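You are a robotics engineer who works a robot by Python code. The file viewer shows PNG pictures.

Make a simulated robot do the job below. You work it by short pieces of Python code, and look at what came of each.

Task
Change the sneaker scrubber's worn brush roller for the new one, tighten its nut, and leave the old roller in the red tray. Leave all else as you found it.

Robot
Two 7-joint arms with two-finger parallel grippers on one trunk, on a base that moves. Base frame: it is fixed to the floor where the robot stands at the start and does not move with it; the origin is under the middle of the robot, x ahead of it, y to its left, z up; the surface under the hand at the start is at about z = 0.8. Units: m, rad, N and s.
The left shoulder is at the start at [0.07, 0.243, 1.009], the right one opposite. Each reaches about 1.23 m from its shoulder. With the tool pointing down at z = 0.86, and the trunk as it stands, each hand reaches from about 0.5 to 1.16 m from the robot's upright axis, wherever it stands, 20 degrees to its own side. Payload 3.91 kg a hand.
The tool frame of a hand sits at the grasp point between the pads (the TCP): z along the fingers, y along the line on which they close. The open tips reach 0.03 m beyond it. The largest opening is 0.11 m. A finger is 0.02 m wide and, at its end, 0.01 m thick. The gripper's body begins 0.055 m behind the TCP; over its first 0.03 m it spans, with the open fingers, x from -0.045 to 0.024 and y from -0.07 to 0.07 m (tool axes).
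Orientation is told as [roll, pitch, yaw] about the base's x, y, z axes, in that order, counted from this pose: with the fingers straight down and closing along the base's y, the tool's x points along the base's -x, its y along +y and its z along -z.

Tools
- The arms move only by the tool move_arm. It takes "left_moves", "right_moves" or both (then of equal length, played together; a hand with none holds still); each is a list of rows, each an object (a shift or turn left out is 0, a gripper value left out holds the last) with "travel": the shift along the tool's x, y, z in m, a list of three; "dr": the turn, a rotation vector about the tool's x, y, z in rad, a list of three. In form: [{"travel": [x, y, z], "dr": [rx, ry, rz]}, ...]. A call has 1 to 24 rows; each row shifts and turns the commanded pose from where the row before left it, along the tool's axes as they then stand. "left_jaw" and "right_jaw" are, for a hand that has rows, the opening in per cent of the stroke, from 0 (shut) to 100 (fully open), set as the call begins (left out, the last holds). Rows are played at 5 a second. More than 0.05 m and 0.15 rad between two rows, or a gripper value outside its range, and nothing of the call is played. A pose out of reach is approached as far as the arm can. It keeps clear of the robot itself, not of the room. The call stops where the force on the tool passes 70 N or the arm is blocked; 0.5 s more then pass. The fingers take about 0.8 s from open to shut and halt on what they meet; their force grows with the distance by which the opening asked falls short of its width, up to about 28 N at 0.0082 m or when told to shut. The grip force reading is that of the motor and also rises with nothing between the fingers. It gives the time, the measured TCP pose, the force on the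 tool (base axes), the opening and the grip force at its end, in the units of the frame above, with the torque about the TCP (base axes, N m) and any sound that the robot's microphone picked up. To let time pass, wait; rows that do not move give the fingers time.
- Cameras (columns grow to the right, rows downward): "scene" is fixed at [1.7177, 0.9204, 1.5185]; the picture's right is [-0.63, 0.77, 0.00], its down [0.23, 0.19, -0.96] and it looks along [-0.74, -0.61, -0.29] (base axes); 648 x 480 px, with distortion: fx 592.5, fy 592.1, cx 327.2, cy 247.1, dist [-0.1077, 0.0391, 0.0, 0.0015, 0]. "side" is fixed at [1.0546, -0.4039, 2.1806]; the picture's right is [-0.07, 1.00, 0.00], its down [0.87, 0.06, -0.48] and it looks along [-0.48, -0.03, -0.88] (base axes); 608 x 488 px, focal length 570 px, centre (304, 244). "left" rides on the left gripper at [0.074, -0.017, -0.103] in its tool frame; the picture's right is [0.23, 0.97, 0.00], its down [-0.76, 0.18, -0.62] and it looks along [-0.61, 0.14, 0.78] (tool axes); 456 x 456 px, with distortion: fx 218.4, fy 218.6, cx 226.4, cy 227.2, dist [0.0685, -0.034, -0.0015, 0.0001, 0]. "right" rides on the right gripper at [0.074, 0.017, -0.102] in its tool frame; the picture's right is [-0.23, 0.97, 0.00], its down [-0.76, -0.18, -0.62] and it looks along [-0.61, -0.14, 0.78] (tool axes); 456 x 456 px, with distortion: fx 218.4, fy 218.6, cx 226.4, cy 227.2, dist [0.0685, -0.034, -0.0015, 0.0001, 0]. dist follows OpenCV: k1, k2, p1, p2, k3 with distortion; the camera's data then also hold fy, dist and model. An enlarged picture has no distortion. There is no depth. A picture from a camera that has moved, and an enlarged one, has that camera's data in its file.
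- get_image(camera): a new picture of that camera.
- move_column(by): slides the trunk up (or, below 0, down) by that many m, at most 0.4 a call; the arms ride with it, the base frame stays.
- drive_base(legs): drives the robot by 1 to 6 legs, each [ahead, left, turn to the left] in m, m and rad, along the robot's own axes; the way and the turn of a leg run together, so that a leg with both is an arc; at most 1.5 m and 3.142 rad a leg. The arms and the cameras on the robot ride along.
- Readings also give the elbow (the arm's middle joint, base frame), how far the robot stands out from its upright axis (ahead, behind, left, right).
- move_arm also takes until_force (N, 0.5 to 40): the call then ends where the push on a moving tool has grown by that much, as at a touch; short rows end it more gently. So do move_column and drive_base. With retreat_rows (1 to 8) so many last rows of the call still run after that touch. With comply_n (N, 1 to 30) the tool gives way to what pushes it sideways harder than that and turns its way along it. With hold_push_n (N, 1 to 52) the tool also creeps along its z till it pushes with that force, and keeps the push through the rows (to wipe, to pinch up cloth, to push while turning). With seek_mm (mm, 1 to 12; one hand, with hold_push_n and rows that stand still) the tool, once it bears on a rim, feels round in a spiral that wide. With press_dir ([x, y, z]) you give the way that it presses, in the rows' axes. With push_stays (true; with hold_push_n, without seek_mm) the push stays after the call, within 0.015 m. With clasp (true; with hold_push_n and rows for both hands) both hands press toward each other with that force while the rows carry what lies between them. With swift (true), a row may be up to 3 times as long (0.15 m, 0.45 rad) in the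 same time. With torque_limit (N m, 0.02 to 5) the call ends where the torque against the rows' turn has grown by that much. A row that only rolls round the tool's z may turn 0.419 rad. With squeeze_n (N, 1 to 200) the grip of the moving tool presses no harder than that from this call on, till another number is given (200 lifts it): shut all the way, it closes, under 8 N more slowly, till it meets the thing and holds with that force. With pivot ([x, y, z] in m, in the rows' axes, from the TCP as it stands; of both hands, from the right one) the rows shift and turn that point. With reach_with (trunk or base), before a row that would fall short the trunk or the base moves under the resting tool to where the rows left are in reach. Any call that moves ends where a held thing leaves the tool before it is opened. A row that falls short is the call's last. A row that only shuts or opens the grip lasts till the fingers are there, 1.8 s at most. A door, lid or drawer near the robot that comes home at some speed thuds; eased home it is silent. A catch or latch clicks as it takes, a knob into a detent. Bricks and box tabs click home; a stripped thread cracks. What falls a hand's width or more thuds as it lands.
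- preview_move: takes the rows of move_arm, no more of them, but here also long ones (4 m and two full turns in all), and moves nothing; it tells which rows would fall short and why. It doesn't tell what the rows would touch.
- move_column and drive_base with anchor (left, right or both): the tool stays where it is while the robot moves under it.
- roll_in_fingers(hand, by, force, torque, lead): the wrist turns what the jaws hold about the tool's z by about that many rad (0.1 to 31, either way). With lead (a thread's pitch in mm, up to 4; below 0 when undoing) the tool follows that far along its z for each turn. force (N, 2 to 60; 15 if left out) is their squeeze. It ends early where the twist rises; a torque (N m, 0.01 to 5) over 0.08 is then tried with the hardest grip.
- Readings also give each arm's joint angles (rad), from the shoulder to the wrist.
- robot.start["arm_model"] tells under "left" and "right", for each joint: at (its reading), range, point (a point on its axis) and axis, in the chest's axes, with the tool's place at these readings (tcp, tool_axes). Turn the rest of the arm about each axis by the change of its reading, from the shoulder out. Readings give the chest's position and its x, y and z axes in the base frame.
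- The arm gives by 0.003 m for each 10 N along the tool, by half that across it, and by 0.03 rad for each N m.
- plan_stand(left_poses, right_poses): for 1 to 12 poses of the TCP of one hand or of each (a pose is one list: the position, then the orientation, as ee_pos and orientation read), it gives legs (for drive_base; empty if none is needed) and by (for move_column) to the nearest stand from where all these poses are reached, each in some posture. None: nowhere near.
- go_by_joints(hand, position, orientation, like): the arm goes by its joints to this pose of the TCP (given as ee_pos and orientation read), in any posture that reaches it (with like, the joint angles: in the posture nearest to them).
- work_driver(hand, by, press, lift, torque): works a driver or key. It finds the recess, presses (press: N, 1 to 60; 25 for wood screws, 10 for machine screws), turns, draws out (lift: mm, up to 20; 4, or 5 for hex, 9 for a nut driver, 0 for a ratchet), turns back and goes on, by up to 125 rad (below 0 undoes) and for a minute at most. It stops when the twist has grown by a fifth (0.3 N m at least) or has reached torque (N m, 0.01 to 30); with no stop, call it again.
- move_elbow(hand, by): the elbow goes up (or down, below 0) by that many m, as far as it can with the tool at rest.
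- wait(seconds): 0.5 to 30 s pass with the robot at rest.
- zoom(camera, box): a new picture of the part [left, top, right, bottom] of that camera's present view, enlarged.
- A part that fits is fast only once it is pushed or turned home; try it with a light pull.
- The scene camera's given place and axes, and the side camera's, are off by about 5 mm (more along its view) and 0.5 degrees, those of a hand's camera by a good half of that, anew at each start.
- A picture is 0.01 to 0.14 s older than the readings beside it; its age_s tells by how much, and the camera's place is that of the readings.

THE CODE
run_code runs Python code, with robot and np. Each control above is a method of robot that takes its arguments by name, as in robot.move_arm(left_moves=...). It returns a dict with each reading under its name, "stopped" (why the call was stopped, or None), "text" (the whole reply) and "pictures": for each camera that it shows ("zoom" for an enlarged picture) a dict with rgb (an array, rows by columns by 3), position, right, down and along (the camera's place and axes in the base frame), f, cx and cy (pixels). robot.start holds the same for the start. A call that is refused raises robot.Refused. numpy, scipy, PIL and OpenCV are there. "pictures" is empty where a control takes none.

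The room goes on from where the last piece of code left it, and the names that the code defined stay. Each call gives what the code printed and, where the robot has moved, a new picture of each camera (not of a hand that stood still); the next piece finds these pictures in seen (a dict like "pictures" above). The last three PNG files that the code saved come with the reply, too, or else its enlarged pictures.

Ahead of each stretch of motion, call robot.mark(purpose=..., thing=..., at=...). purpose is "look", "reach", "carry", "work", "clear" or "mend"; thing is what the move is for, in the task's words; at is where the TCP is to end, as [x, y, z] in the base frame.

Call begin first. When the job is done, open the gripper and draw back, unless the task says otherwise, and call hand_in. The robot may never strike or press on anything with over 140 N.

Request:
begin()

```text
The code runs in /workdir/runs/start0.
time_s: 0.0
left_ee_pos: [0.8638, -0.1301, 1.0514]
left_orientation: [0.002, 0.002, 0.002]
left_force: [0.1, -0.2, 0.3]
left_wrist_torque: [0.0, -0.01, -0.04]
left_gripper_width: 0.1102
left_finger_force: 0.1
left_joint angles: [1.593, 0.087, -1.096, 1.216, 1.405, -2.019, 1.094]
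left_elbow: [0.6118, 0.2564, 1.0365]
right_ee_pos: [0.5418, -0.702, 1.0172]
right_orientation: [0.002, 0.0, 0.0]
right_force: [0.0, 0.3, 0.0]
right_wrist_torque: [0.0, -0.03, 0.01]
right_gripper_width: 0.1098
right_finger_force: 0.1
right_joint angles: [1.524, -0.038, 1.121, 1.866, -1.648, -2.014, -1.831]
right_elbow: [0.609, -0.2555, 1.0006]
trunk travel left (down, up): [-0.454, 0.486]
robot x, y, heading: [-0.0011, -0.0022, 0.001]
stands out: [0.926, 0.27, 0.35, 0.772]
chest position: [0.0129, -0.0032, 1.0083]
chest axes: [[0.9999, 0.0, -0.0113], [0.0, 1.0, 0.0026], [0.0113, -0.0026, 0.9999]]
at 0 s; pictures: scene, right, left, side
```

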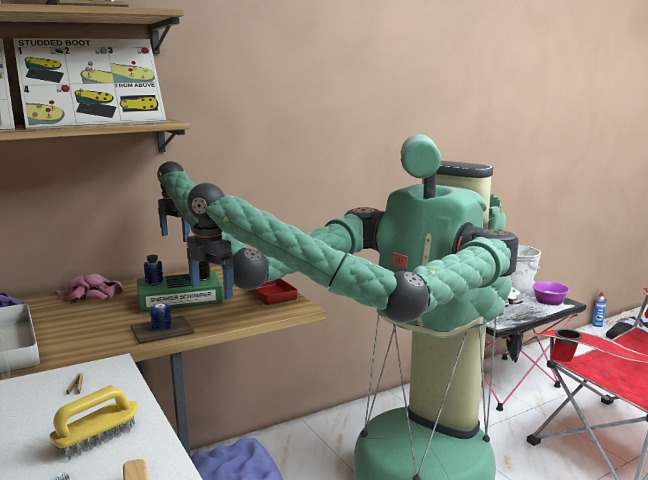

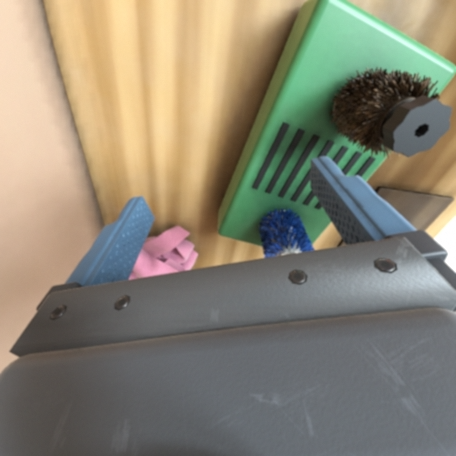

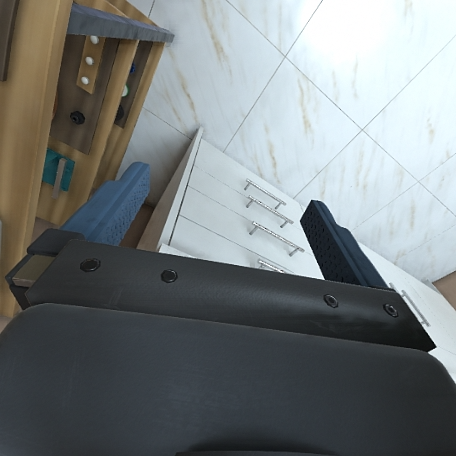

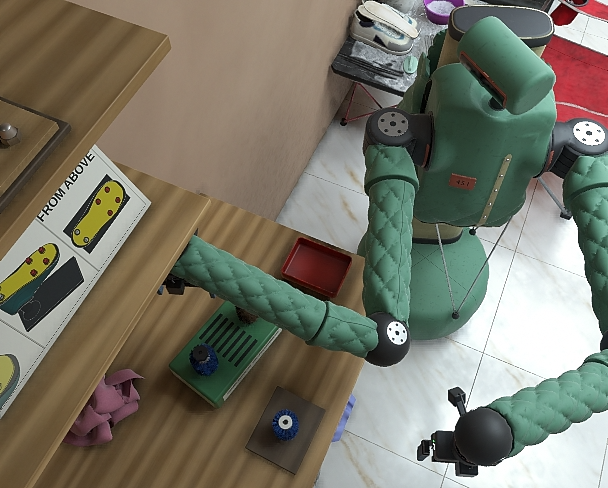

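```python
from PIL import Image
def save(p,name): Image.fromarray(np.asarray(p['rgb']).astype('uint8')).save(name)
Z={}
def zoom(cam,box,name=None):
    r=robot.zoom(camera=cam,box=box); p=r['pictures']['zoom']
    if name: Z[name]=p; save(p,name+'.png')
    return p
p=zoom('scene',[120,235,240,355],'a')
print({k:v for k,v in p.items() if k!='rgb'},p['rgb'].shape)
zoom('side',[160,280,340,480],'b')
zoom('right',[296,20,456,180],'c')
print(robot.start.keys())
print(robot.start['arm_model'])
for k,p in robot.start['pictures'].items(): print(k,{k:v for k,v in p.items() if k!='rgb'})
```

```text
{'position': array([1.7177, 0.9204, 1.5185]), 'right': array([-0.6342,  0.7732,  0.    ]), 'down': array([ 0.2272,  0.1864, -0.9559]), 'along': array([-0.739 , -0.6062, -0.2938]), 'f': 2334.6, 'cx': 912.0, 'cy': 48.3, 'age_s': 0.03} (481, 648, 3)
dict_keys(['stopped', 'text', 'time_s', 'left_ee_pos', 'left_orientation', 'left_force', 'left_wrist_torque', 'left_gripper_width', 'left_finger_force', 'left_joint angles', 'left_elbow', 'right_ee_pos', 'right_orientation', 'right_force', 'right_wrist_torque', 'right_gripper_width', 'right_finger_force', 'right_joint angles', 'right_elbow', 'trunk travel left (down, up)', 'robot x, y, heading', 'stands out', 'chest position', 'chest axes', 'pictures', 'arm_model'])
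{'left': {'at': [1.59314, 0.08796, -1.09537, 1.2158, 1.40569, -2.01882, 1.09397], 'range': [[-1.15192, 2.96706], [-0.40143, 2.56563], [-2.56563, 2.56563], [0.03491, 2.51327], [-2.86234, 2.86234], [-2.00713, 2.00713], [-3.00197, 3.00197]], 'point': [[0.0586, 0.1585, 0.001], [0.0586, 0.2451, 0.0008], [0.2201, 0.2594, 0.0062], [0.5993, 0.2598, 0.0359], [0.6978, 0.1467, 0.1022], [0.8352, -0.1245, 0.2533], [0.8364, -0.1247, 0.1983]], 'axis': [[0.0, -1.0, 0.0026], [-0.0336, 0.0026, 0.9994], [-0.9956, -0.0878, -0.0332], [0.07, -0.4583, -0.886], [-0.4047, 0.7988, -0.4451], [-0.8878, -0.4598, -0.0179], [-0.0221, 0.0037, 0.9997]], 'slides': [False, False, False, False, False, False, False], 'tcp': [0.8394, -0.1252, 0.0634], 'tool_axes': [[-0.9998, -0.001, -0.0221], [-0.0009, 1.0, -0.0037], [0.0221, -0.0037, -0.9997]]}, 'right': {'at': [1.5228, -0.0377, 1.1212, 1.86523, -1.64724, -2.01428, -1.83172], 'range': [[-1.15192, 2.96706], [-0.40143, 2.56563], [-2.56563, 2.56563], [0.03491, 2.51327], [-2.86234, 2.86234], [-2.00713, 2.00713], [-3.00197, 3.00197]], 'point': [[0.0586, -0.1532, 0.0018], [0.0586, -0.2399, 0.0021], [0.2206, -0.2338, -0.0039], [0.6005, -0.253, -0.0017], [0.5978, -0.4005, 0.07], [0.5156, -0.6961, 0.2151], [0.5168, -0.6964, 0.1601]], 'axis': [[0.0, -1.0, 0.0026], [-0.0367, -0.0026, -0.9993], [0.9986, 0.0375, -0.0367], [-0.0167, -0.4367, -0.8995], [-0.2422, -0.871, 0.4274], [-0.966, 0.2577, -0.0223], [0.022, -0.004, -0.9998]], 'slides': [False, False, False, False, False, False, False], 'tcp': [0.5198, -0.6969, 0.0251], 'tool_axes': [[-0.9998, -0.0002, -0.022], [-0.0001, 1.0, -0.004], [0.022, -0.004, -0.9998]]}}
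scene {'position': array([1.7177, 0.9204, 1.5185]), 'right': array([-0.6342,  0.7732,  0.    ]), 'down': array([ 0.2272,  0.1864, -0.9559]), 'along': array([-0.739 , -0.6062, -0.2938]), 'f': 592.5, 'cx': 327.2, 'cy': 247.1, 'fy': 592.1, 'dist': array([-0.1077,  0.0391,  0.    ,  0.0015,  0.    ]), 'model': 'radial', 'age_s': 0.03}
right {'position': array([ 0.4695, -0.6844,  1.1182]), 'right': array([2.284e-01, 9.736e-01, 2.000e-04]), 'down': array([ 0.7622, -0.1789,  0.6221]), 'along': array([ 0.6058, -0.1419, -0.7829]), 'f': 218.4, 'cx': 226.4, 'cy': 227.2, 'fy': 218.6, 'dist': array([ 0.0685, -0.034 , -0.0015,  0.0001,  0.    ]), 'model': 'radial', 'age_s': 0.023}
left {'position': array([ 0.7901, -0.1467,  1.1549]), 'right': array([-2.286e-01,  9.735e-01,  9.000e-04]), 'down': array([0.7616, 0.1783, 0.6232]), 'along': array([ 0.6065,  0.1432, -0.7821]), 'f': 218.4, 'cx': 226.4, 'cy': 227.2, 'fy': 218.6, 'dist': array([ 0.0685, -0.034 , -0.0015,  0.0001,  0.    ]), 'model': 'radial', 'age_s': 0.012}
side {'position': array([ 1.0546, -0.4039,  2.1806]), 'right': array([-0.0668,  0.9978,  0.    ]), 'down': array([ 0.8737,  0.0585, -0.483 ]), 'along': array([-0.4819, -0.0322, -0.8756]), 'f': 570.1, 'cx': 304.0, 'cy': 244.0, 'age_s': 0.034}
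at 0 s; pictures: a.png, b.png, c.png
```

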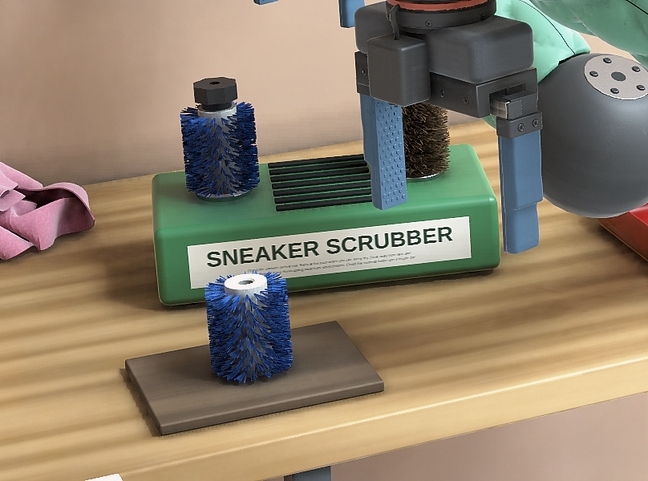

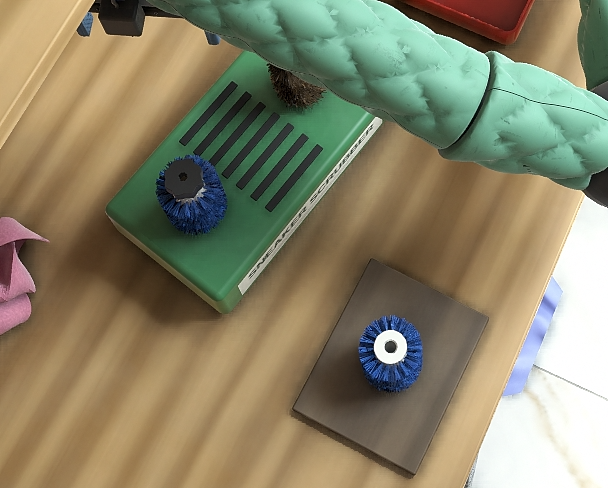

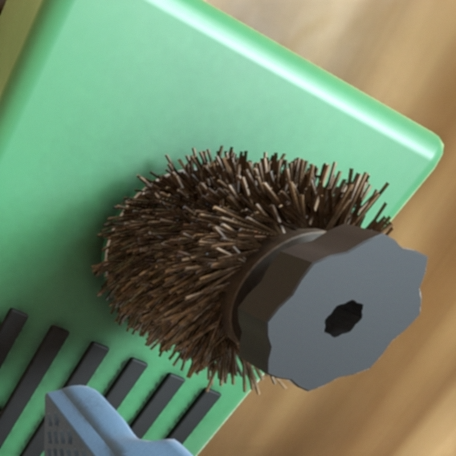

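```python
zoom('scene',[145,283,221,313],'d')
zoom('scene',[133,245,173,290],'e')
zoom('scene',[141,296,181,336],'f')
```

```text
at 0 s; pictures: d.png, e.png, f.png
```

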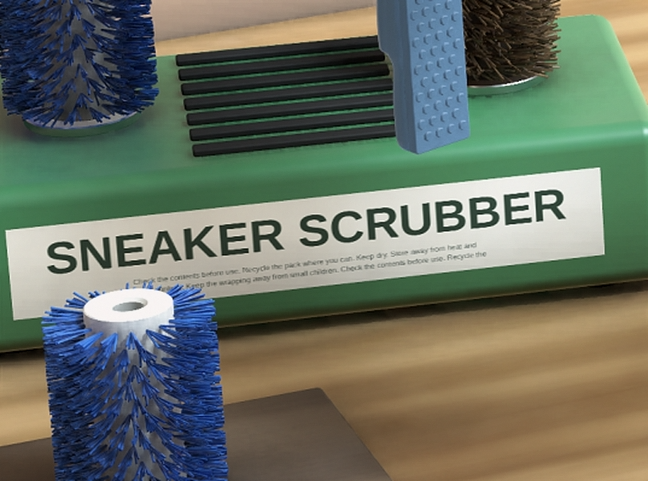

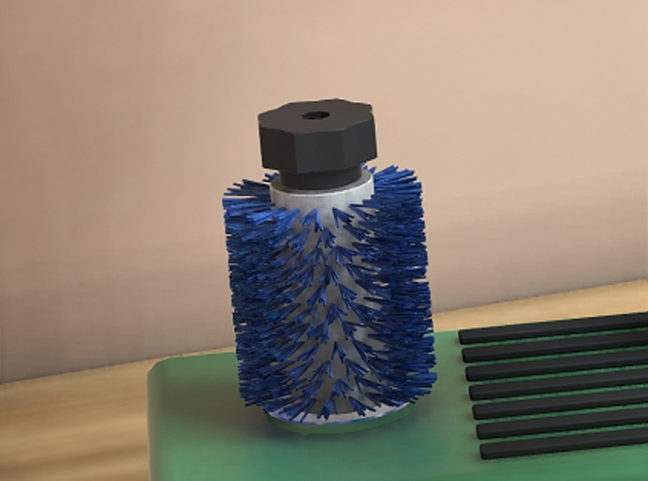

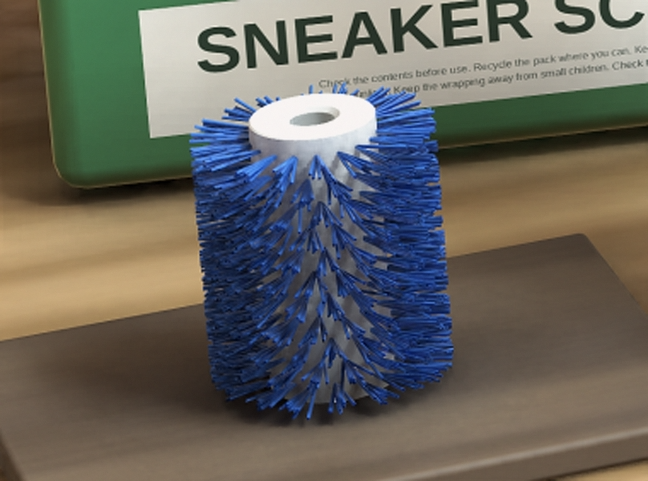

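```python
import cv2
from scipy.spatial.transform import Rotation as Rot
np.set_printoptions(precision=4,suppress=True,linewidth=150)
def ray(p,u,v):
    if 'dist' in p and p['dist'] is not None and np.any(p['dist']):
        K=np.array([[p['f'],0,p['cx']],[0,p.get('fy',p['f']),p['cy']],[0,0,1]])
        x,y=cv2.undistortPoints(np.array([[[u,v]]],float),K,np.array(p['dist'],float))[0,0]
    else:
        x=(u-p['cx'])/p['f'];y=(v-p['cy'])/p.get('fy',p['f'])
    d=np.array(p['along'])+x*np.array(p['right'])+y*np.array(p['down'])
    return np.array(p['position'],float),d/np.linalg.norm(d)
def tri(*rs):
    A=np.zeros((3,3));b=np.zeros(3)
    for o,d in rs:
        M=np.eye(3)-np.outer(d,d);A+=M;b+=M@o
    X=np.linalg.solve(A,b)
    return X,[round(float(np.linalg.norm(np.cross(X-o,d))),4) for o,d in rs]
def onz(r,z):
    o,d=r; return o+d*(z-o[2])/d[2]
def proj(p,X):
    q=np.array(X)-p['position']; c=np.array([q@p['right'],q@p['down'],q@p['along']])
    K=np.array([[p['f'],0,p['cx']],[0,p.get('fy',p['f']),p['cy']],[0,0,1]])
    return cv2.projectPoints(c[None],np.zeros(3),np.zeros(3),K,np.array(p.get('dist',np.zeros(5)),float))[0].ravel()
P0=robot.start['pictures']
g=tri(ray(Z['e'],315,115),ray(Z['b'],183,177));print('good nut',g)
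n=tri(ray(Z['f'],313,116),ray(Z['b'],390.5,347));print('new top',n)
print('mat corners')
for a,b in [((338,321),(372,259)),((383,382),(488,317)),((160,427),(415,473)),((125,360),(292,409))]:
    print(tri(ray(Z['a'],*a),ray(Z['b'],*b)))
for z in [g[0][2]-.005,g[0][2],g[0][2]+.005]: print('worn',onz(ray(Z['c'],344,318),z))
print('tray',[onz(ray(P0['side'],*a),.82) for a in [(297,236),(352,257),(335,299),(281,276)]])
zoom('side',[265,220,365,320],'g')
zoom('scene',[235,265,315,325],'h')
zoom('right',[230,170,340,280],'i')
```

```text
good nut (array([ 0.6694, -0.6684,  0.9319]), [0.0071, 0.0071])
new top (array([ 0.7919, -0.4669,  0.8498]), [0.0059, 0.0059])
mat corners
(array([ 0.6922, -0.4963,  0.7764]), [0.0062, 0.0062])
(array([ 0.7427, -0.3765,  0.7783]), [0.0065, 0.0065])
(array([ 0.8913, -0.4375,  0.7787]), [0.0059, 0.0059])
(array([ 0.8413, -0.5598,  0.7768]), [0.0056, 0.0056])
worn [ 0.5566 -0.5428  0.9269]
worn [ 0.5543 -0.5465  0.9319]
worn [ 0.5521 -0.5502  0.9369]
tray [array([ 0.282 , -0.4748,  0.82  ]), array([ 0.337 , -0.3223,  0.82  ]), array([ 0.4626, -0.363 ,  0.82  ]), array([ 0.4062, -0.5082,  0.82  ])]
at 0 s; pictures: g.png, h.png, i.png
```

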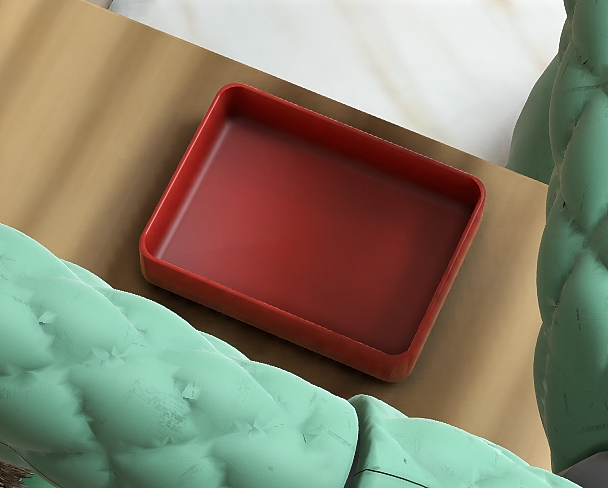

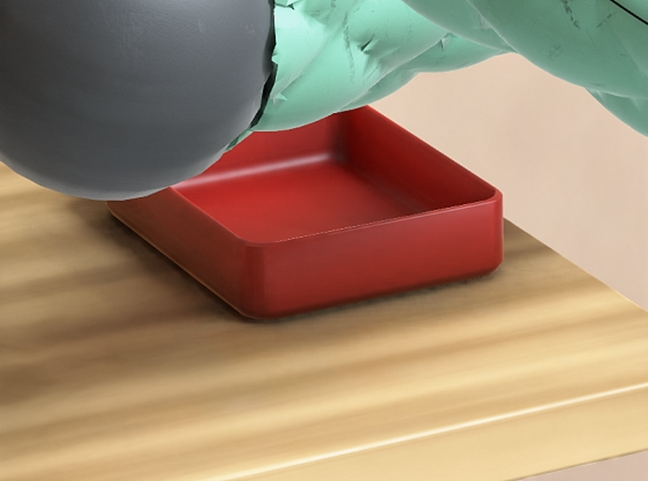

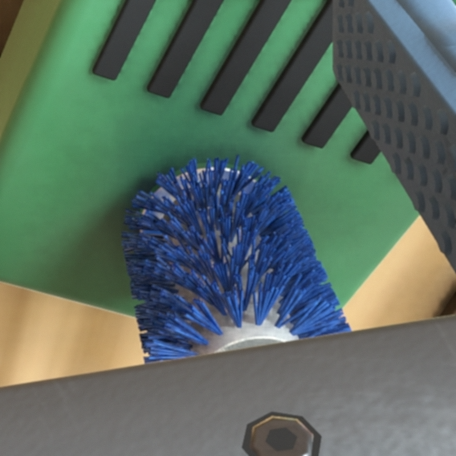

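```python
print('shelf corner',tri(ray(P0['side'],208,198),ray(P0['scene'],188,123)))
zs=tri(ray(P0['side'],208,198),ray(P0['scene'],188,123))[0][2]
print('shelf edge',onz(ray(P0['side'],30,487),zs),onz(ray(P0['side'],115,163),zs))
print('table corner',tri(ray(P0['side'],395,268),ray(P0['scene'],326,309)))
print('tray rim',tri(ray(Z['g'],410,358),ray(Z['h'],255,243)),tri(ray(Z['g'],484,180),ray(Z['h'],501,193)))
zoom('right',[235,100,395,220],'j')
zoom('side',[195,290,275,360],'k')
zoom('scene',[160,255,215,300],'l')
```

```text
shelf corner (array([ 0.5301, -0.6114,  1.3533]), [0.0107, 0.0107])
shelf edge [ 0.9954 -0.7763  1.3533] [ 0.456  -0.7845  1.3533]
table corner (array([ 0.3422, -0.2042,  0.7661]), [0.0077, 0.0077])
tray rim (array([ 0.4498, -0.3644,  0.8065]), [0.0102, 0.0102]) (array([ 0.3394, -0.3282,  0.8051]), [0.0112, 0.0112])
at 0 s; pictures: j.png, k.png, l.png
```

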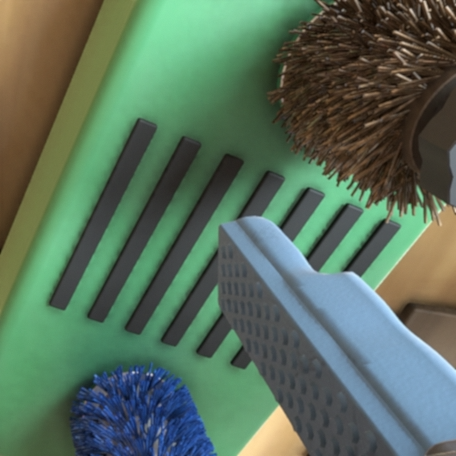

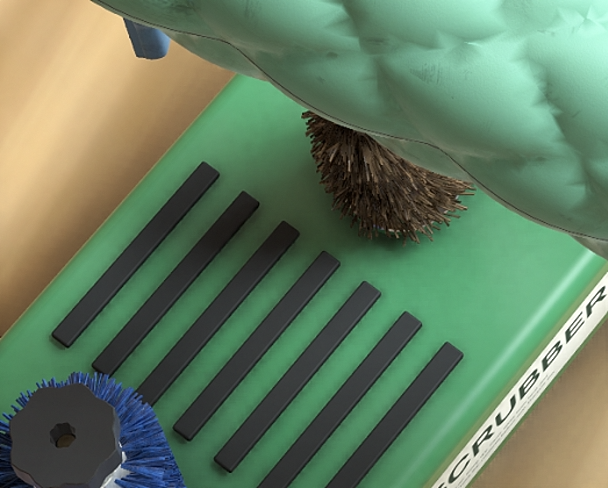

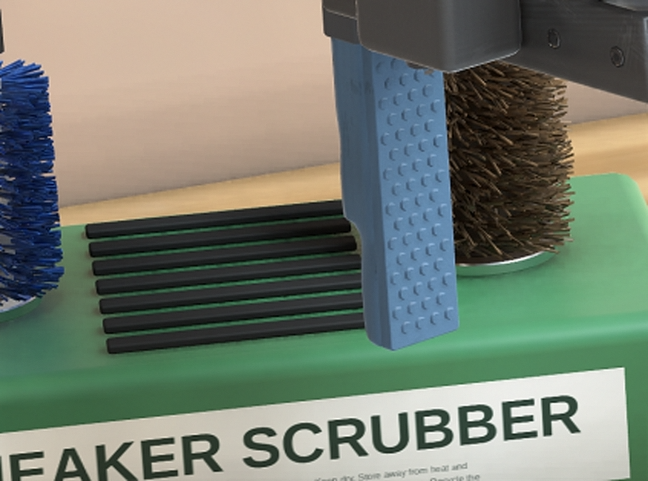

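```python
from scipy.optimize import least_squares
cams={'a':'scene','d':'scene','e':'scene','f':'scene','h':'scene','l':'scene','b':'side','g':'side','k':'side','c':'right','i':'right','j':'right'}
Z['S']=P0['scene'];cams['S']='scene';Z['D']=P0['side'];cams['D']='side'
obs={'A1':[('j',147,121),('k',211,167)],'B1':[('j',57,305),('k',60,341),('l',88,227)],
'A4':[('j',275,174),('k',332,257)],'B4':[('j',169,343),('k',182,434),('l',98,282)],
'B5':[('j',205,355),('k',223,466),('l',102,301)],'A7':[('j',393,222),('k',456,348)],
'good':[('e',315,115),('k',62,435)],'new':[('f',313,116),('b',390.5,347)],
'm1':[('a',338,321),('b',372,259)],'m2':[('a',383,382),('b',488,317)],'m3':[('a',160,427),('b',415,473)],'m4':[('a',125,360),('b',292,409)],
't1':[('g',408,357),('h',256,243)],'t2':[('g',482,180),('h',499,192)]}
def adj(p,x):
    # x: camera-frame translation and rotation
    R=np.array([p['right'],p['down'],p['along']]).T
    R2=R@Rot.from_rotvec(x[3:]).as_matrix()
    q=dict(p);q['position']=p['position']+R@x[:3];q['right'],q['down'],q['along']=R2.T
    return q
names=['scene','side','right','left']
def BA(obs,known={},verbose=True):
    ks=[k for k in obs if k not in known]
    X0=[tri(*[ray(Z[n],u,v) for n,u,v in obs[k]])[0] for k in ks]
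    sig=np.array([[.005,.005,.008,.008,.008,.008]]*2+[[.002,.002,.003,.004,.004,.004]]*2)
    def f(x):
        c=x[:24].reshape(4,6);X=dict(zip(ks,x[24:].reshape(-1,3)));X.update(known)
        r=list((c/sig).ravel())
        for k in obs:
            for n,u,v in obs[k]:
                p=adj(Z[n],c[names.index(cams[n])])
                s=(0.0004 if cams[n] in('scene','side') else 0.002)*p['f']
                r+=list((proj(p,X[k])-[u,v])/s)
        return np.array(r)
    s=least_squares(f,np.r_[np.zeros(24),np.ravel(X0)],x_scale=0.003)
    C=dict(zip(names,s.x[:24].reshape(4,6)));X=dict(zip(ks,s.x[24:].reshape(-1,3)))
    if verbose:
        print('cost',s.cost)
        for k in C: print(k,C[k])
        for k in X: print(k,X[k])
    return C,X
C,X=BA(obs)
def cr(n,u,v): return ray(adj(Z[n],C[cams[n]]),u,v)
w=onz(cr('c',344,318),X['good'][2]);print('worn',w,'mirror',X['A4']+X['B4']-X['good'])
print('nut dia',np.linalg.norm(onz(cr('c',268,325),w[2])-w)*2,np.linalg.norm(onz(cr('c',425,256),w[2])-w)*2,np.linalg.norm(onz(cr('c',309,389),w[2])-w)*2)
for nm,pt in [('e','good'),('f','new')]:
    p=Z[nm];print(nm,'mm/px',1000*((X[pt]-p['position'])@p['along'])/p['f'],ray(p,320,240)[1])
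```

```text
cost 6.755492949793012
scene [ 0.0009 -0.0024 -0.0044  0.0126  0.005  -0.0004]
side [ 0.0007 -0.0003  0.0075 -0.0009  0.0012 -0.0012]
right [-0.0002  0.0002  0.0005 -0.0002 -0.0005  0.    ]
left [-0. -0.  0. -0. -0. -0.]
A1 [ 0.5422 -0.6377  0.8683]
B1 [ 0.609  -0.6808  0.868 ]
A4 [ 0.5725 -0.5913  0.8681]
B4 [ 0.6393 -0.6342  0.8687]
B5 [ 0.6494 -0.6186  0.8689]
A7 [ 0.6026 -0.5446  0.8686]
good [ 0.6712 -0.6558  0.9603]
new [ 0.7901 -0.4601  0.8748]
m1 [ 0.6921 -0.4883  0.8035]
m2 [ 0.741  -0.3712  0.8029]
m3 [ 0.8873 -0.4317  0.8029]
m4 [ 0.8388 -0.5509  0.8035]
t1 [ 0.4517 -0.3587  0.8322]
t2 [ 0.344  -0.3228  0.8318]
worn [ 0.5417 -0.5682  0.9603] mirror [ 0.5406 -0.5697  0.7765]
nut dia 0.03560458891882982 0.03530957005032531 0.035347128666224394
e mm/px 0.3025922105664127 [-0.5193 -0.7951 -0.3133]
f mm/px 0.24540580876966075 [-0.5084 -0.7686 -0.3883]
at 0 s; pictures: none, as the robot has not moved
```

```python
def ortho(p,c,half,n=600):
    # top view: x to the right, y up
    s=np.linspace(-half,half,n);xx,yy=np.meshgrid(c[0]+s,c[1]-s)
    Q=np.stack([xx,yy,np.full_like(xx,c[2])],-1)-p['position']
    cc=np.stack([Q@p['right'],Q@p['down'],Q@p['along']],-1).reshape(-1,3)
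    K=np.array([[p['f'],0,p['cx']],[0,p.get('fy',p['f']),p['cy']],[0,0,1]])
    uv=cv2.projectPoints(cc,np.zeros(3),np.zeros(3),K,np.array(p.get('dist',np.zeros(5)),float))[0].reshape(n,n,2).astype('float32')
    return cv2.remap(np.asarray(p['rgb']).astype('uint8'),uv[...,0],uv[...,1],cv2.INTER_CUBIC)
zoom('right',[375,88,456,169],'m');cams['m']='right'
Image.fromarray(np.hstack([ortho(Z['m'],w,.03),ortho(adj(Z['b'],C['side']),X['good'],.03)])).save('o.png')
R0=np.diag([-1.,1,-1])
def Rof(rpy): return Rot.from_euler('xyz',rpy).as_matrix()@R0
def rows_between(poses):
    out=[]
    for (p,R),(q,S) in zip(poses[:-1],poses[1:]):
        out.append({'travel':[float(v) for v in R.T@(q-p)],'dr':[float(v) for v in Rot.from_matrix(R.T@S).as_rotvec()]})
    return out
st=robot.start
cur=(np.array(st['right_ee_pos']),Rof(st['right_orientation']))
tc=np.mean([onz(cr('g',*a),.832) for a in [(227,86),(482,180),(408,357),(142,248)]],0);print('tray',tc,[onz(cr('g',*a),.832) for a in [(227,86),(482,180),(408,357),(142,248)]])
way=[[.5415,-.5685,1.02],[.5415,-.5685,.975],[.5415,-.5685,1.05],[tc[0],tc[1],1.0],[tc[0],tc[1],.86],[.79,-.46,1.0],[.79,-.46,.86]]
r=robot.preview_move(right_moves=rows_between([cur]+[(np.array(p),Rof([0,0,0])) for p in way]));print(r['text'])
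for s in (-1,1):
  for x in(-.01,.01): print(s,x,proj(P0['right'],cur[0]+cur[1]@[x,s*.055,.03]))
```

```text
tray [ 0.3719 -0.4124  0.832 ] [array([ 0.2947, -0.4651,  0.832 ]), array([ 0.3438, -0.3225,  0.832 ]), array([ 0.4515, -0.3585,  0.832 ]), array([ 0.3975, -0.5035,  0.832 ])]
right hand would fall short: row 4, 5, 6 (row 4: the arm would meet the robot's body; short by 0.046 m and 0.0 rad; another posture of the arm reaches the last pose; with reach_with the robot looks for a place from which the rows are in reach)
-1 -0.01 [156.3701 219.2487]
-1 0.01 [143.7721 196.2161]
1 -0.01 [309.3976 188.9501]
1 0.01 [309.679 160.273]
at 0 s; pictures: scene, side, m.png, o.png
```

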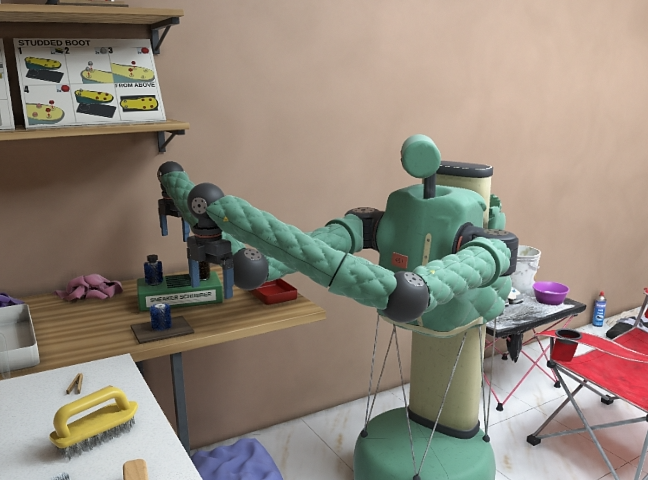

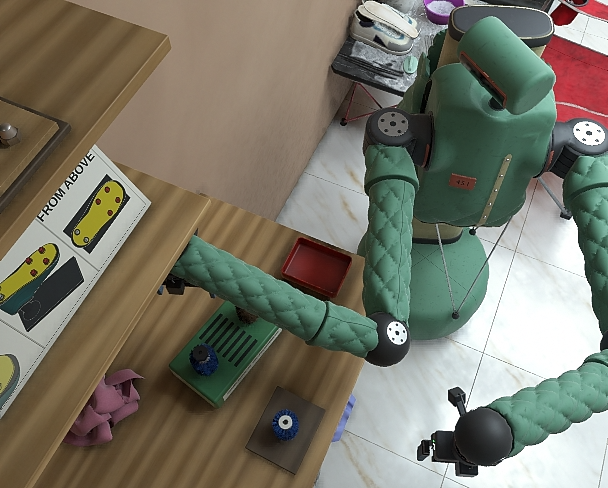

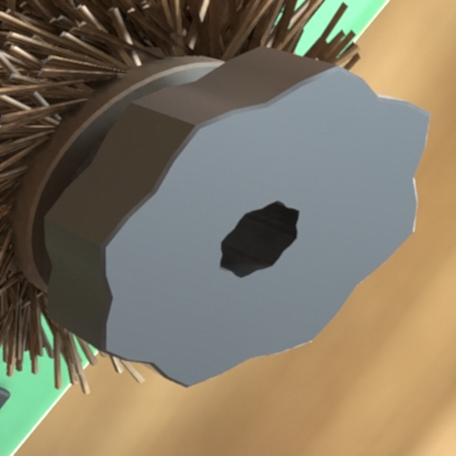

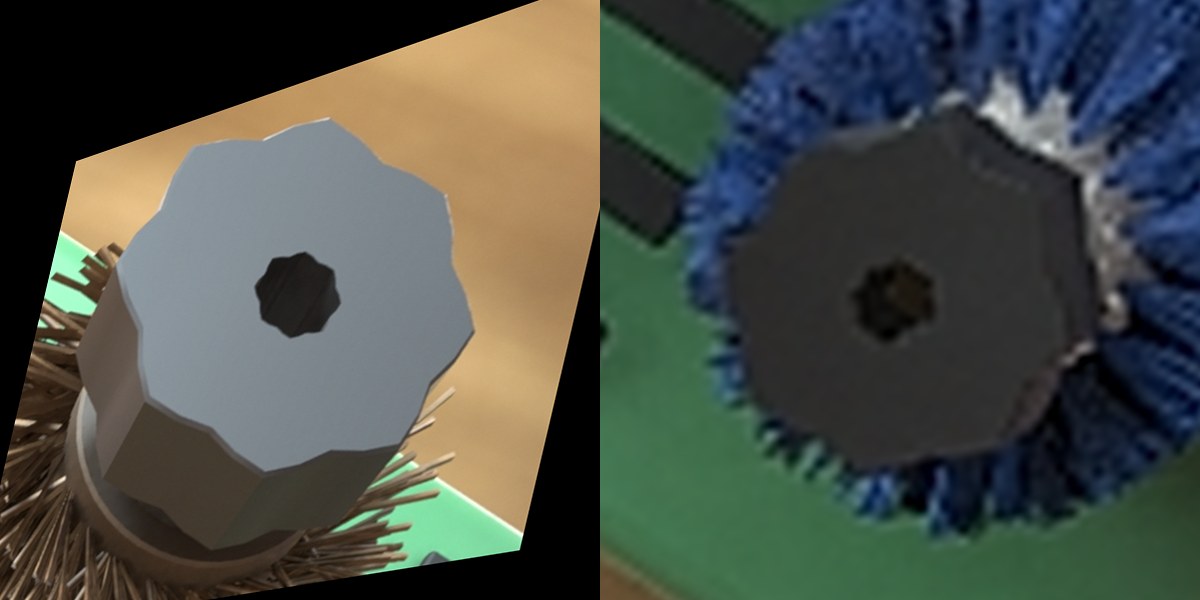

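```python
def prev(way,c=None):
    r=robot.preview_move(right_moves=rows_between([c or cur]+[(np.array(p[:3]),Rof([0,0,p[3]])) for p in way]));return r['text']
for yaw in (0.2,-.58,-1.2,1.0):
  for t in ([.372,-.412],[.385,-.435]):
    print(yaw,t,prev([[.5415,-.5685,1.02,yaw],[.5415,-.5685,1.04,yaw],[.46,-.5,1.0,yaw],[*t,.92,yaw],[*t,.86,yaw]]))
poses=[[.5415,-.5685,1.05,0,0,0],[.5415,-.5685,.93,0,0,0],[.372,-.412,.95,0,0,0],[.372,-.412,.86,0,0,0],[.79,-.46,.86,0,0,0],[.79,-.46,1.03,0,0,0]]
print(robot.plan_stand(right_poses=poses)['text'])
for nm,a in [('table foot',(343,122)),('chair foot',(566,212))]: print(nm,onz(cr('D',*a),0))
for nm,a in [('table foot',(499,406)),('chair foot',(533,441))]: print(nm,onz(cr('S',*a),0))
```

```text
0.2 [0.372, -0.412] right hand would fall short: row 4, 5 (row 4: joint 4 at its end (1 is at the shoulder); short by 0.037 m and 0.0 rad; the last pose is in reach with the trunk moved by -0.15 m; with reach_with the robot looks for a place from which the rows are in reach)
0.2 [0.385, -0.435] right hand would fall short: row 4, 5 (row 4: joint 4 at its end (1 is at the shoulder); short by 0.014 m and 0.0 rad; the last pose is in reach with the trunk moved by -0.1 m; with reach_with the robot looks for a place from which the rows are in reach)
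-0.58 [0.372, -0.412] right hand would fall short: row 4, 5 (row 4: joint 4 at its end (1 is at the shoulder); short by 0.036 m and 0.0 rad; the last pose is in reach with the trunk moved by -0.15 m; with reach_with the robot looks for a place from which the rows are in reach)
-0.58 [0.385, -0.435] right hand would fall short: row 4, 5 (row 4: joint 4 at its end (1 is at the shoulder); short by 0.013 m and 0.0 rad; the last pose is in reach with the trunk moved by -0.1 m; with reach_with the robot looks for a place from which the rows are in reach)
-1.2 [0.372, -0.412] right hand would fall short: row 4, 5 (row 4: joint 4 at its end (1 is at the shoulder); short by 0.038 m and 0.0 rad; the last pose is in reach with the trunk moved by -0.15 m; with reach_with the robot looks for a place from which the rows are in reach)
-1.2 [0.385, -0.435] right hand would fall short: row 4, 5 (row 4: joint 4 at its end (1 is at the shoulder); short by 0.015 m and 0.0 rad; the last pose is in reach with the trunk moved by -0.1 m; with reach_with the robot looks for a place from which the rows are in reach)
1.0 [0.372, -0.412] right hand would fall short: row 4, 5 (row 4: joint 4 at its end (1 is at the shoulder); short by 0.037 m and 0.0 rad; the last pose is in reach with the trunk moved by -0.15 m; with reach_with the robot looks for a place from which the rows are in reach)
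1.0 [0.385, -0.435] right hand would fall short: row 4, 5 (row 4: joint 4 at its end (1 is at the shoulder); short by 0.014 m and 0.0 rad; the last pose is in reach with the trunk moved by -0.1 m; with reach_with the robot looks for a place from which the rows are in reach)
legs: [[-0.075, 0.0, 0.0]]
by: 0.0
table foot [-0.8424 -0.3345  0.    ]
chair foot [-0.3877  0.6839  0.    ]
table foot [-0.7233  0.0052  0.    ]
chair foot [-0.5433  0.2435  0.    ]
at 0 s; pictures: scene, side
```

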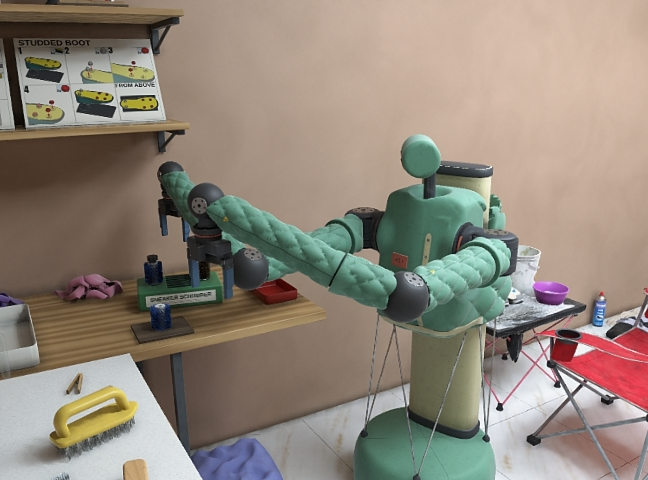

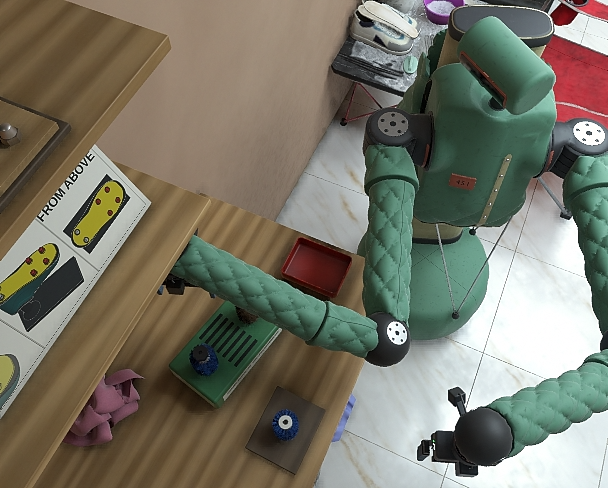

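```python
robot.mark(purpose='reach',thing="nut of the worn brush roller",at=[.522,-.5685,1.017])
st=robot.drive_base(legs=[[-0.02,0.1335,0]]);print(st['text'])
def pose(): return np.array(st['right_ee_pos']),Rof(st['right_orientation'])
def zat(cam,Xp,half,name):
    p=robot.get_image(camera=cam)['pictures'][cam]
    if cam in('scene','side'): p=adj(p,C[cam])
    u,v=proj(p,Xp);H,W=p['rgb'].shape[:2]
    u=min(max(u,half),W-half);v=min(max(v,half),H-half)
    cams[name]=cam
    return zoom(cam,[int(u-half),int(v-half),int(u+half),int(v+half)],name)
zat('right',w,50,'n1')
```

```text
time_s: 2.0
left_ee_pos: [0.8423, 0.0057, 1.051]
left_orientation: [0.004, 0.004, 0.004]
left_force: [-0.8, -0.2, 0.1]
left_wrist_torque: [-0.02, 0.06, 0.01]
left_gripper_width: 0.1102
left_finger_force: 0.0
left_joint angles: [1.593, 0.087, -1.096, 1.215, 1.405, -2.019, 1.093]
left_elbow: [0.5889, 0.3918, 1.0372]
right_ee_pos: [0.5234, -0.5675, 1.0164]
right_orientation: [0.004, 0.002, 0.002]
right_force: [0.4, 0.3, 0.0]
right_wrist_torque: [0.0, 0.0, 0.01]
right_gripper_width: 0.1098
right_finger_force: 0.0
right_joint angles: [1.522, -0.037, 1.122, 1.864, -1.648, -2.014, -1.831]
right_elbow: [0.592, -0.1219, 0.998]
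trunk travel left (down, up): [-0.454, 0.486]
robot x, y, heading: [-0.023, 0.1375, 0.003]
stands out: [0.926, 0.27, 0.35, 0.773]
chest position: [-0.0084, 0.131, 1.0081]
chest axes: [[0.9999, 0.0021, -0.0112], [-0.0021, 1.0, 0.0028], [0.0113, -0.0027, 0.9999]]
at 2 s; pictures: scene, right, left, side, n1.png
```

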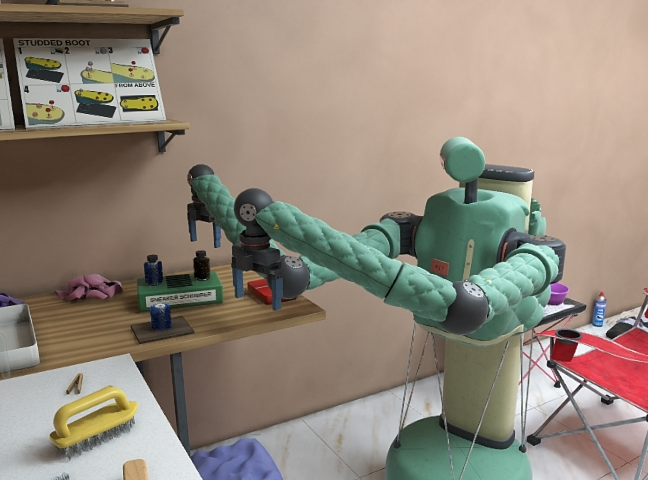

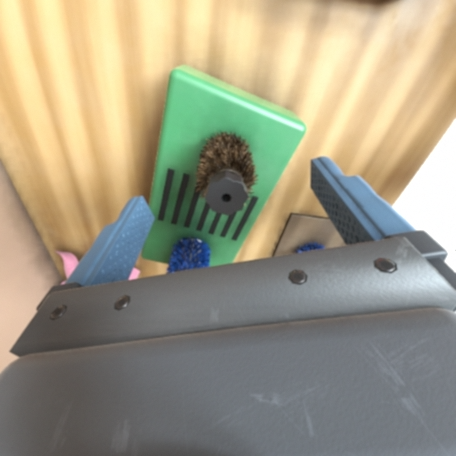

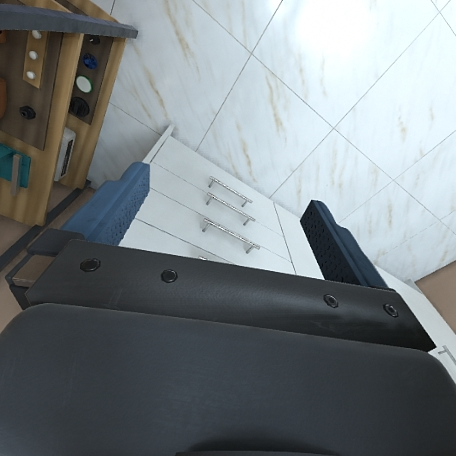

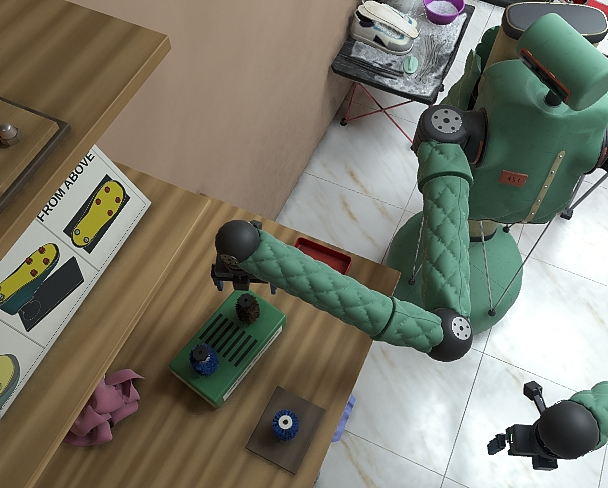

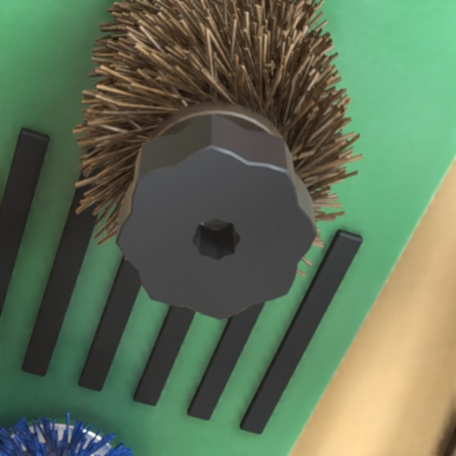

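```python
print(tri(ray(Z['n1'],216,239),ray(Z['m'],259,239)))
zat('scene',w-[0,0,.035],24,'n2');zat('side',w,36,'n3');zat('scene',w+[0,0,.03],24,'n4')
```

```text
(array([ 0.5399, -0.5708,  0.9649]), [0.0005, 0.0005])
at 2 s; pictures: n2.png, n3.png, n4.png
```

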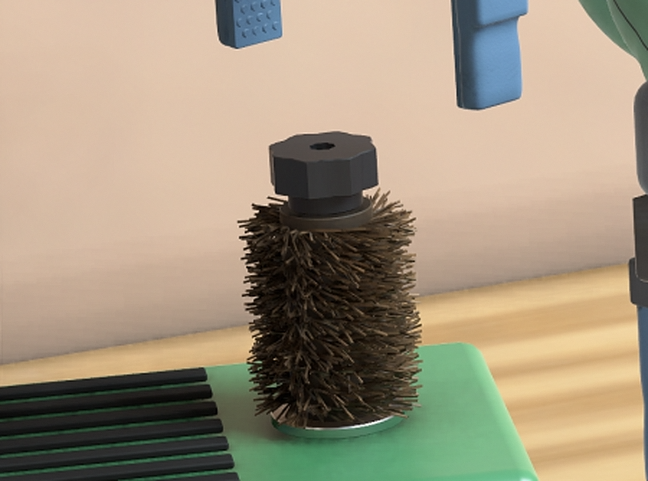

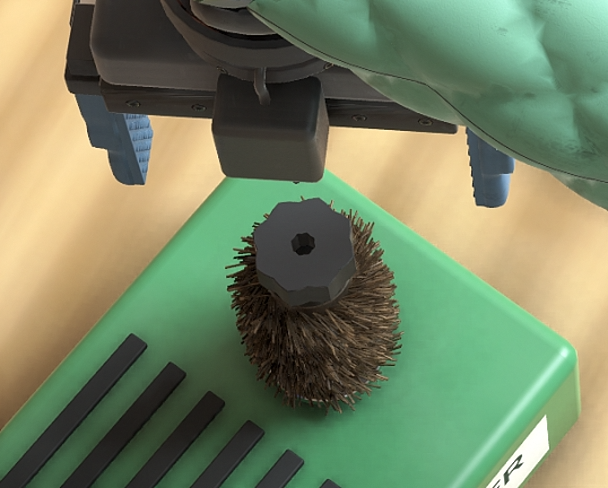

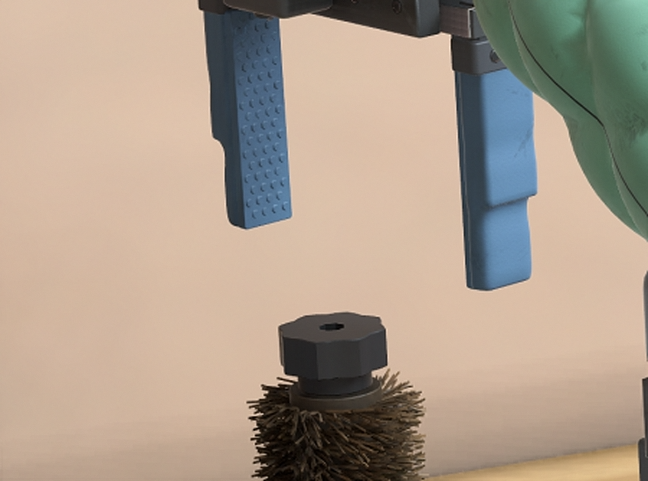

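```python
p,R=pose()
known={'f1':p+R@[-.01,-.055,.03],'f2':p+R@[.01,-.055,.03],'f3':p+R@[-.01,.055,.03],'f4':p+R@[.01,.055,.03]}
obs['f1']=[('n4',246,228),('n3',144,184)];obs['f2']=[('n4',291,217)];obs['f3']=[('n4',466,288),('n3',475,206)]
obs['worn']=[('n1',216,239),('m',259,239),('n4',331,326),('n3',303,244)]
obs['A7']+=[('n1',350,234)];obs['B4']+=[('n1',91,388)];obs['B5']+=[('n1',145,403)];obs['A1']+=[('n3',138,339)]
C,X=BA(obs,known)
for k in known:
    for n_,u,v in obs.get(k,[]): print(k,n_,proj(adj(Z[n_],C[cams[n_]]),known[k])-[u,v])
zat('right',known['f2'],38,'q1');zat('right',known['f4'],38,'q2')
print([proj(Z['q1'],known[k]) for k in('f1','f2')],[proj(Z['q2'],known[k]) for k in('f3','f4')])
```

```text
cost 15.951178781050423
scene [-0.0016 -0.0032  0.0041  0.0141  0.0049 -0.0015]
side [-0.0028  0.0022  0.0126  0.0008  0.0029 -0.0019]
right [ 0.0006  0.001   0.0011 -0.0016  0.0004  0.0066]
left [-0.  0.  0. -0.  0. -0.]
A1 [ 0.5433 -0.6372  0.8722]
B1 [ 0.6094 -0.68    0.8717]
A4 [ 0.5734 -0.5912  0.8719]
B4 [ 0.6397 -0.6338  0.8726]
B5 [ 0.6497 -0.6184  0.8728]
A7 [ 0.6034 -0.5451  0.8725]
good [ 0.6717 -0.6553  0.9638]
new [ 0.7894 -0.461   0.8783]
m1 [ 0.692  -0.4888  0.8076]
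m2 [ 0.7405 -0.3725  0.8069]
m3 [ 0.8859 -0.4327  0.8066]
m4 [ 0.8377 -0.5511  0.8074]
t1 [ 0.4531 -0.36    0.8366]
t2 [ 0.3461 -0.3243  0.8364]
worn [ 0.5421 -0.5703  0.9649]
f1 n4 [-0.0038  0.9768]
f1 n3 [1.36   1.5247]
f2 n4 [ 2.6729 -0.6172]
f3 n4 [-1.8364 -1.1669]
f3 n3 [-1.6521 -0.88  ]
[array([301.6118, 369.6689]), array([228.9359, 232.2178])] [array([235.1383, 400.2703]), array([235.282 , 230.1571])]
at 2 s; pictures: q1.png, q2.png
```

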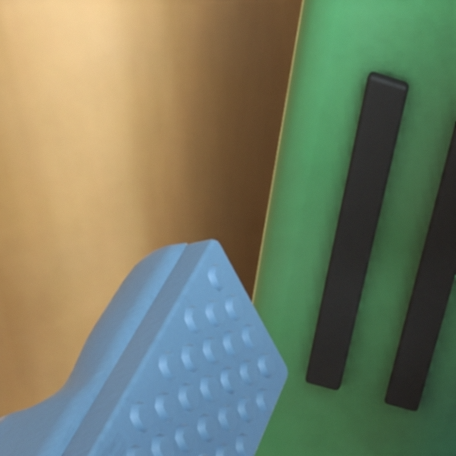

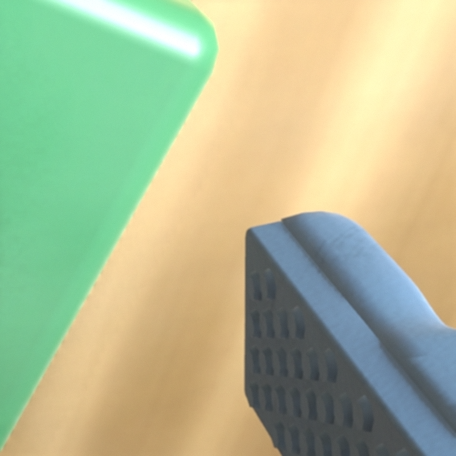

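```python
obs['f1']+=[('q1',288,372)];obs['f2']+=[('q1',215,238)];obs['f3']+=[('q2',245,398)];obs['f4']=[('q2',246,229)]
p1,R1=pose()
for L,hw in[(.026,.055),(.028,.055),(.03,.056),(.03,.055)]:
    known={'f1':p1+R1@[-.01,-hw,L],'f2':p1+R1@[.01,-hw,L],'f3':p1+R1@[-.01,hw,L],'f4':p1+R1@[.01,hw,L]}
    C,X=BA(obs,known,verbose=False)
    res=np.concatenate([(proj(adj(Z[n_],C[cams[n_]]),{**X,**known}[k])-[u,v]) for k in obs for n_,u,v in obs[k]])
    print(L,hw,res.std(),C['right'],X['worn'],X['new'],X['m1'])
w=X['worn']
Image.fromarray(np.hstack([ortho(adj(Z['m'],C['right']),w,.03),ortho(adj(Z['n1'],C['right']),w,.03)])).save('o.png')
print(prev([[.5415,-.57,.98,.2],[.5415,-.57,1.03,.2],[.46,-.5,1.0,.2],[.374,-.414,.92,.2],[.374,-.414,.86,.2],[.374,-.414,.95,.2],[.79,-.46,.95,.2],[.79,-.46,.87,.2],[.79,-.46,.95,.2],[.5415,-.57,1.04,.2]],pose()))
```

```text
0.026 0.055 1.2275571011429296 [-0.0005  0.0013 -0.0001 -0.0035  0.0039  0.0056] [ 0.5413 -0.5709  0.9669] [ 0.7888 -0.4608  0.8806] [ 0.6912 -0.4887  0.8102]
0.028 0.055 1.233901920272687 [-0.0005  0.0001  0.0014 -0.0032  0.0039  0.0055] [ 0.5413 -0.5709  0.9649] [ 0.789  -0.4607  0.8787] [ 0.6913 -0.4886  0.8083]
0.03 0.056 0.9755785996637996 [ 0.0003 -0.001   0.0011 -0.0045 -0.0002  0.0052] [ 0.5409 -0.5705  0.9638] [ 0.7895 -0.4605  0.8771] [ 0.6916 -0.4885  0.8064]
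0.03 0.055 1.2414394628531789 [-0.0005 -0.0011  0.003  -0.003   0.0038  0.0055] [ 0.5413 -0.5709  0.9629] [ 0.7891 -0.4606  0.8769] [ 0.6914 -0.4885  0.8063]
every row is in reach
at 2 s; pictures: scene, side, o.png
```

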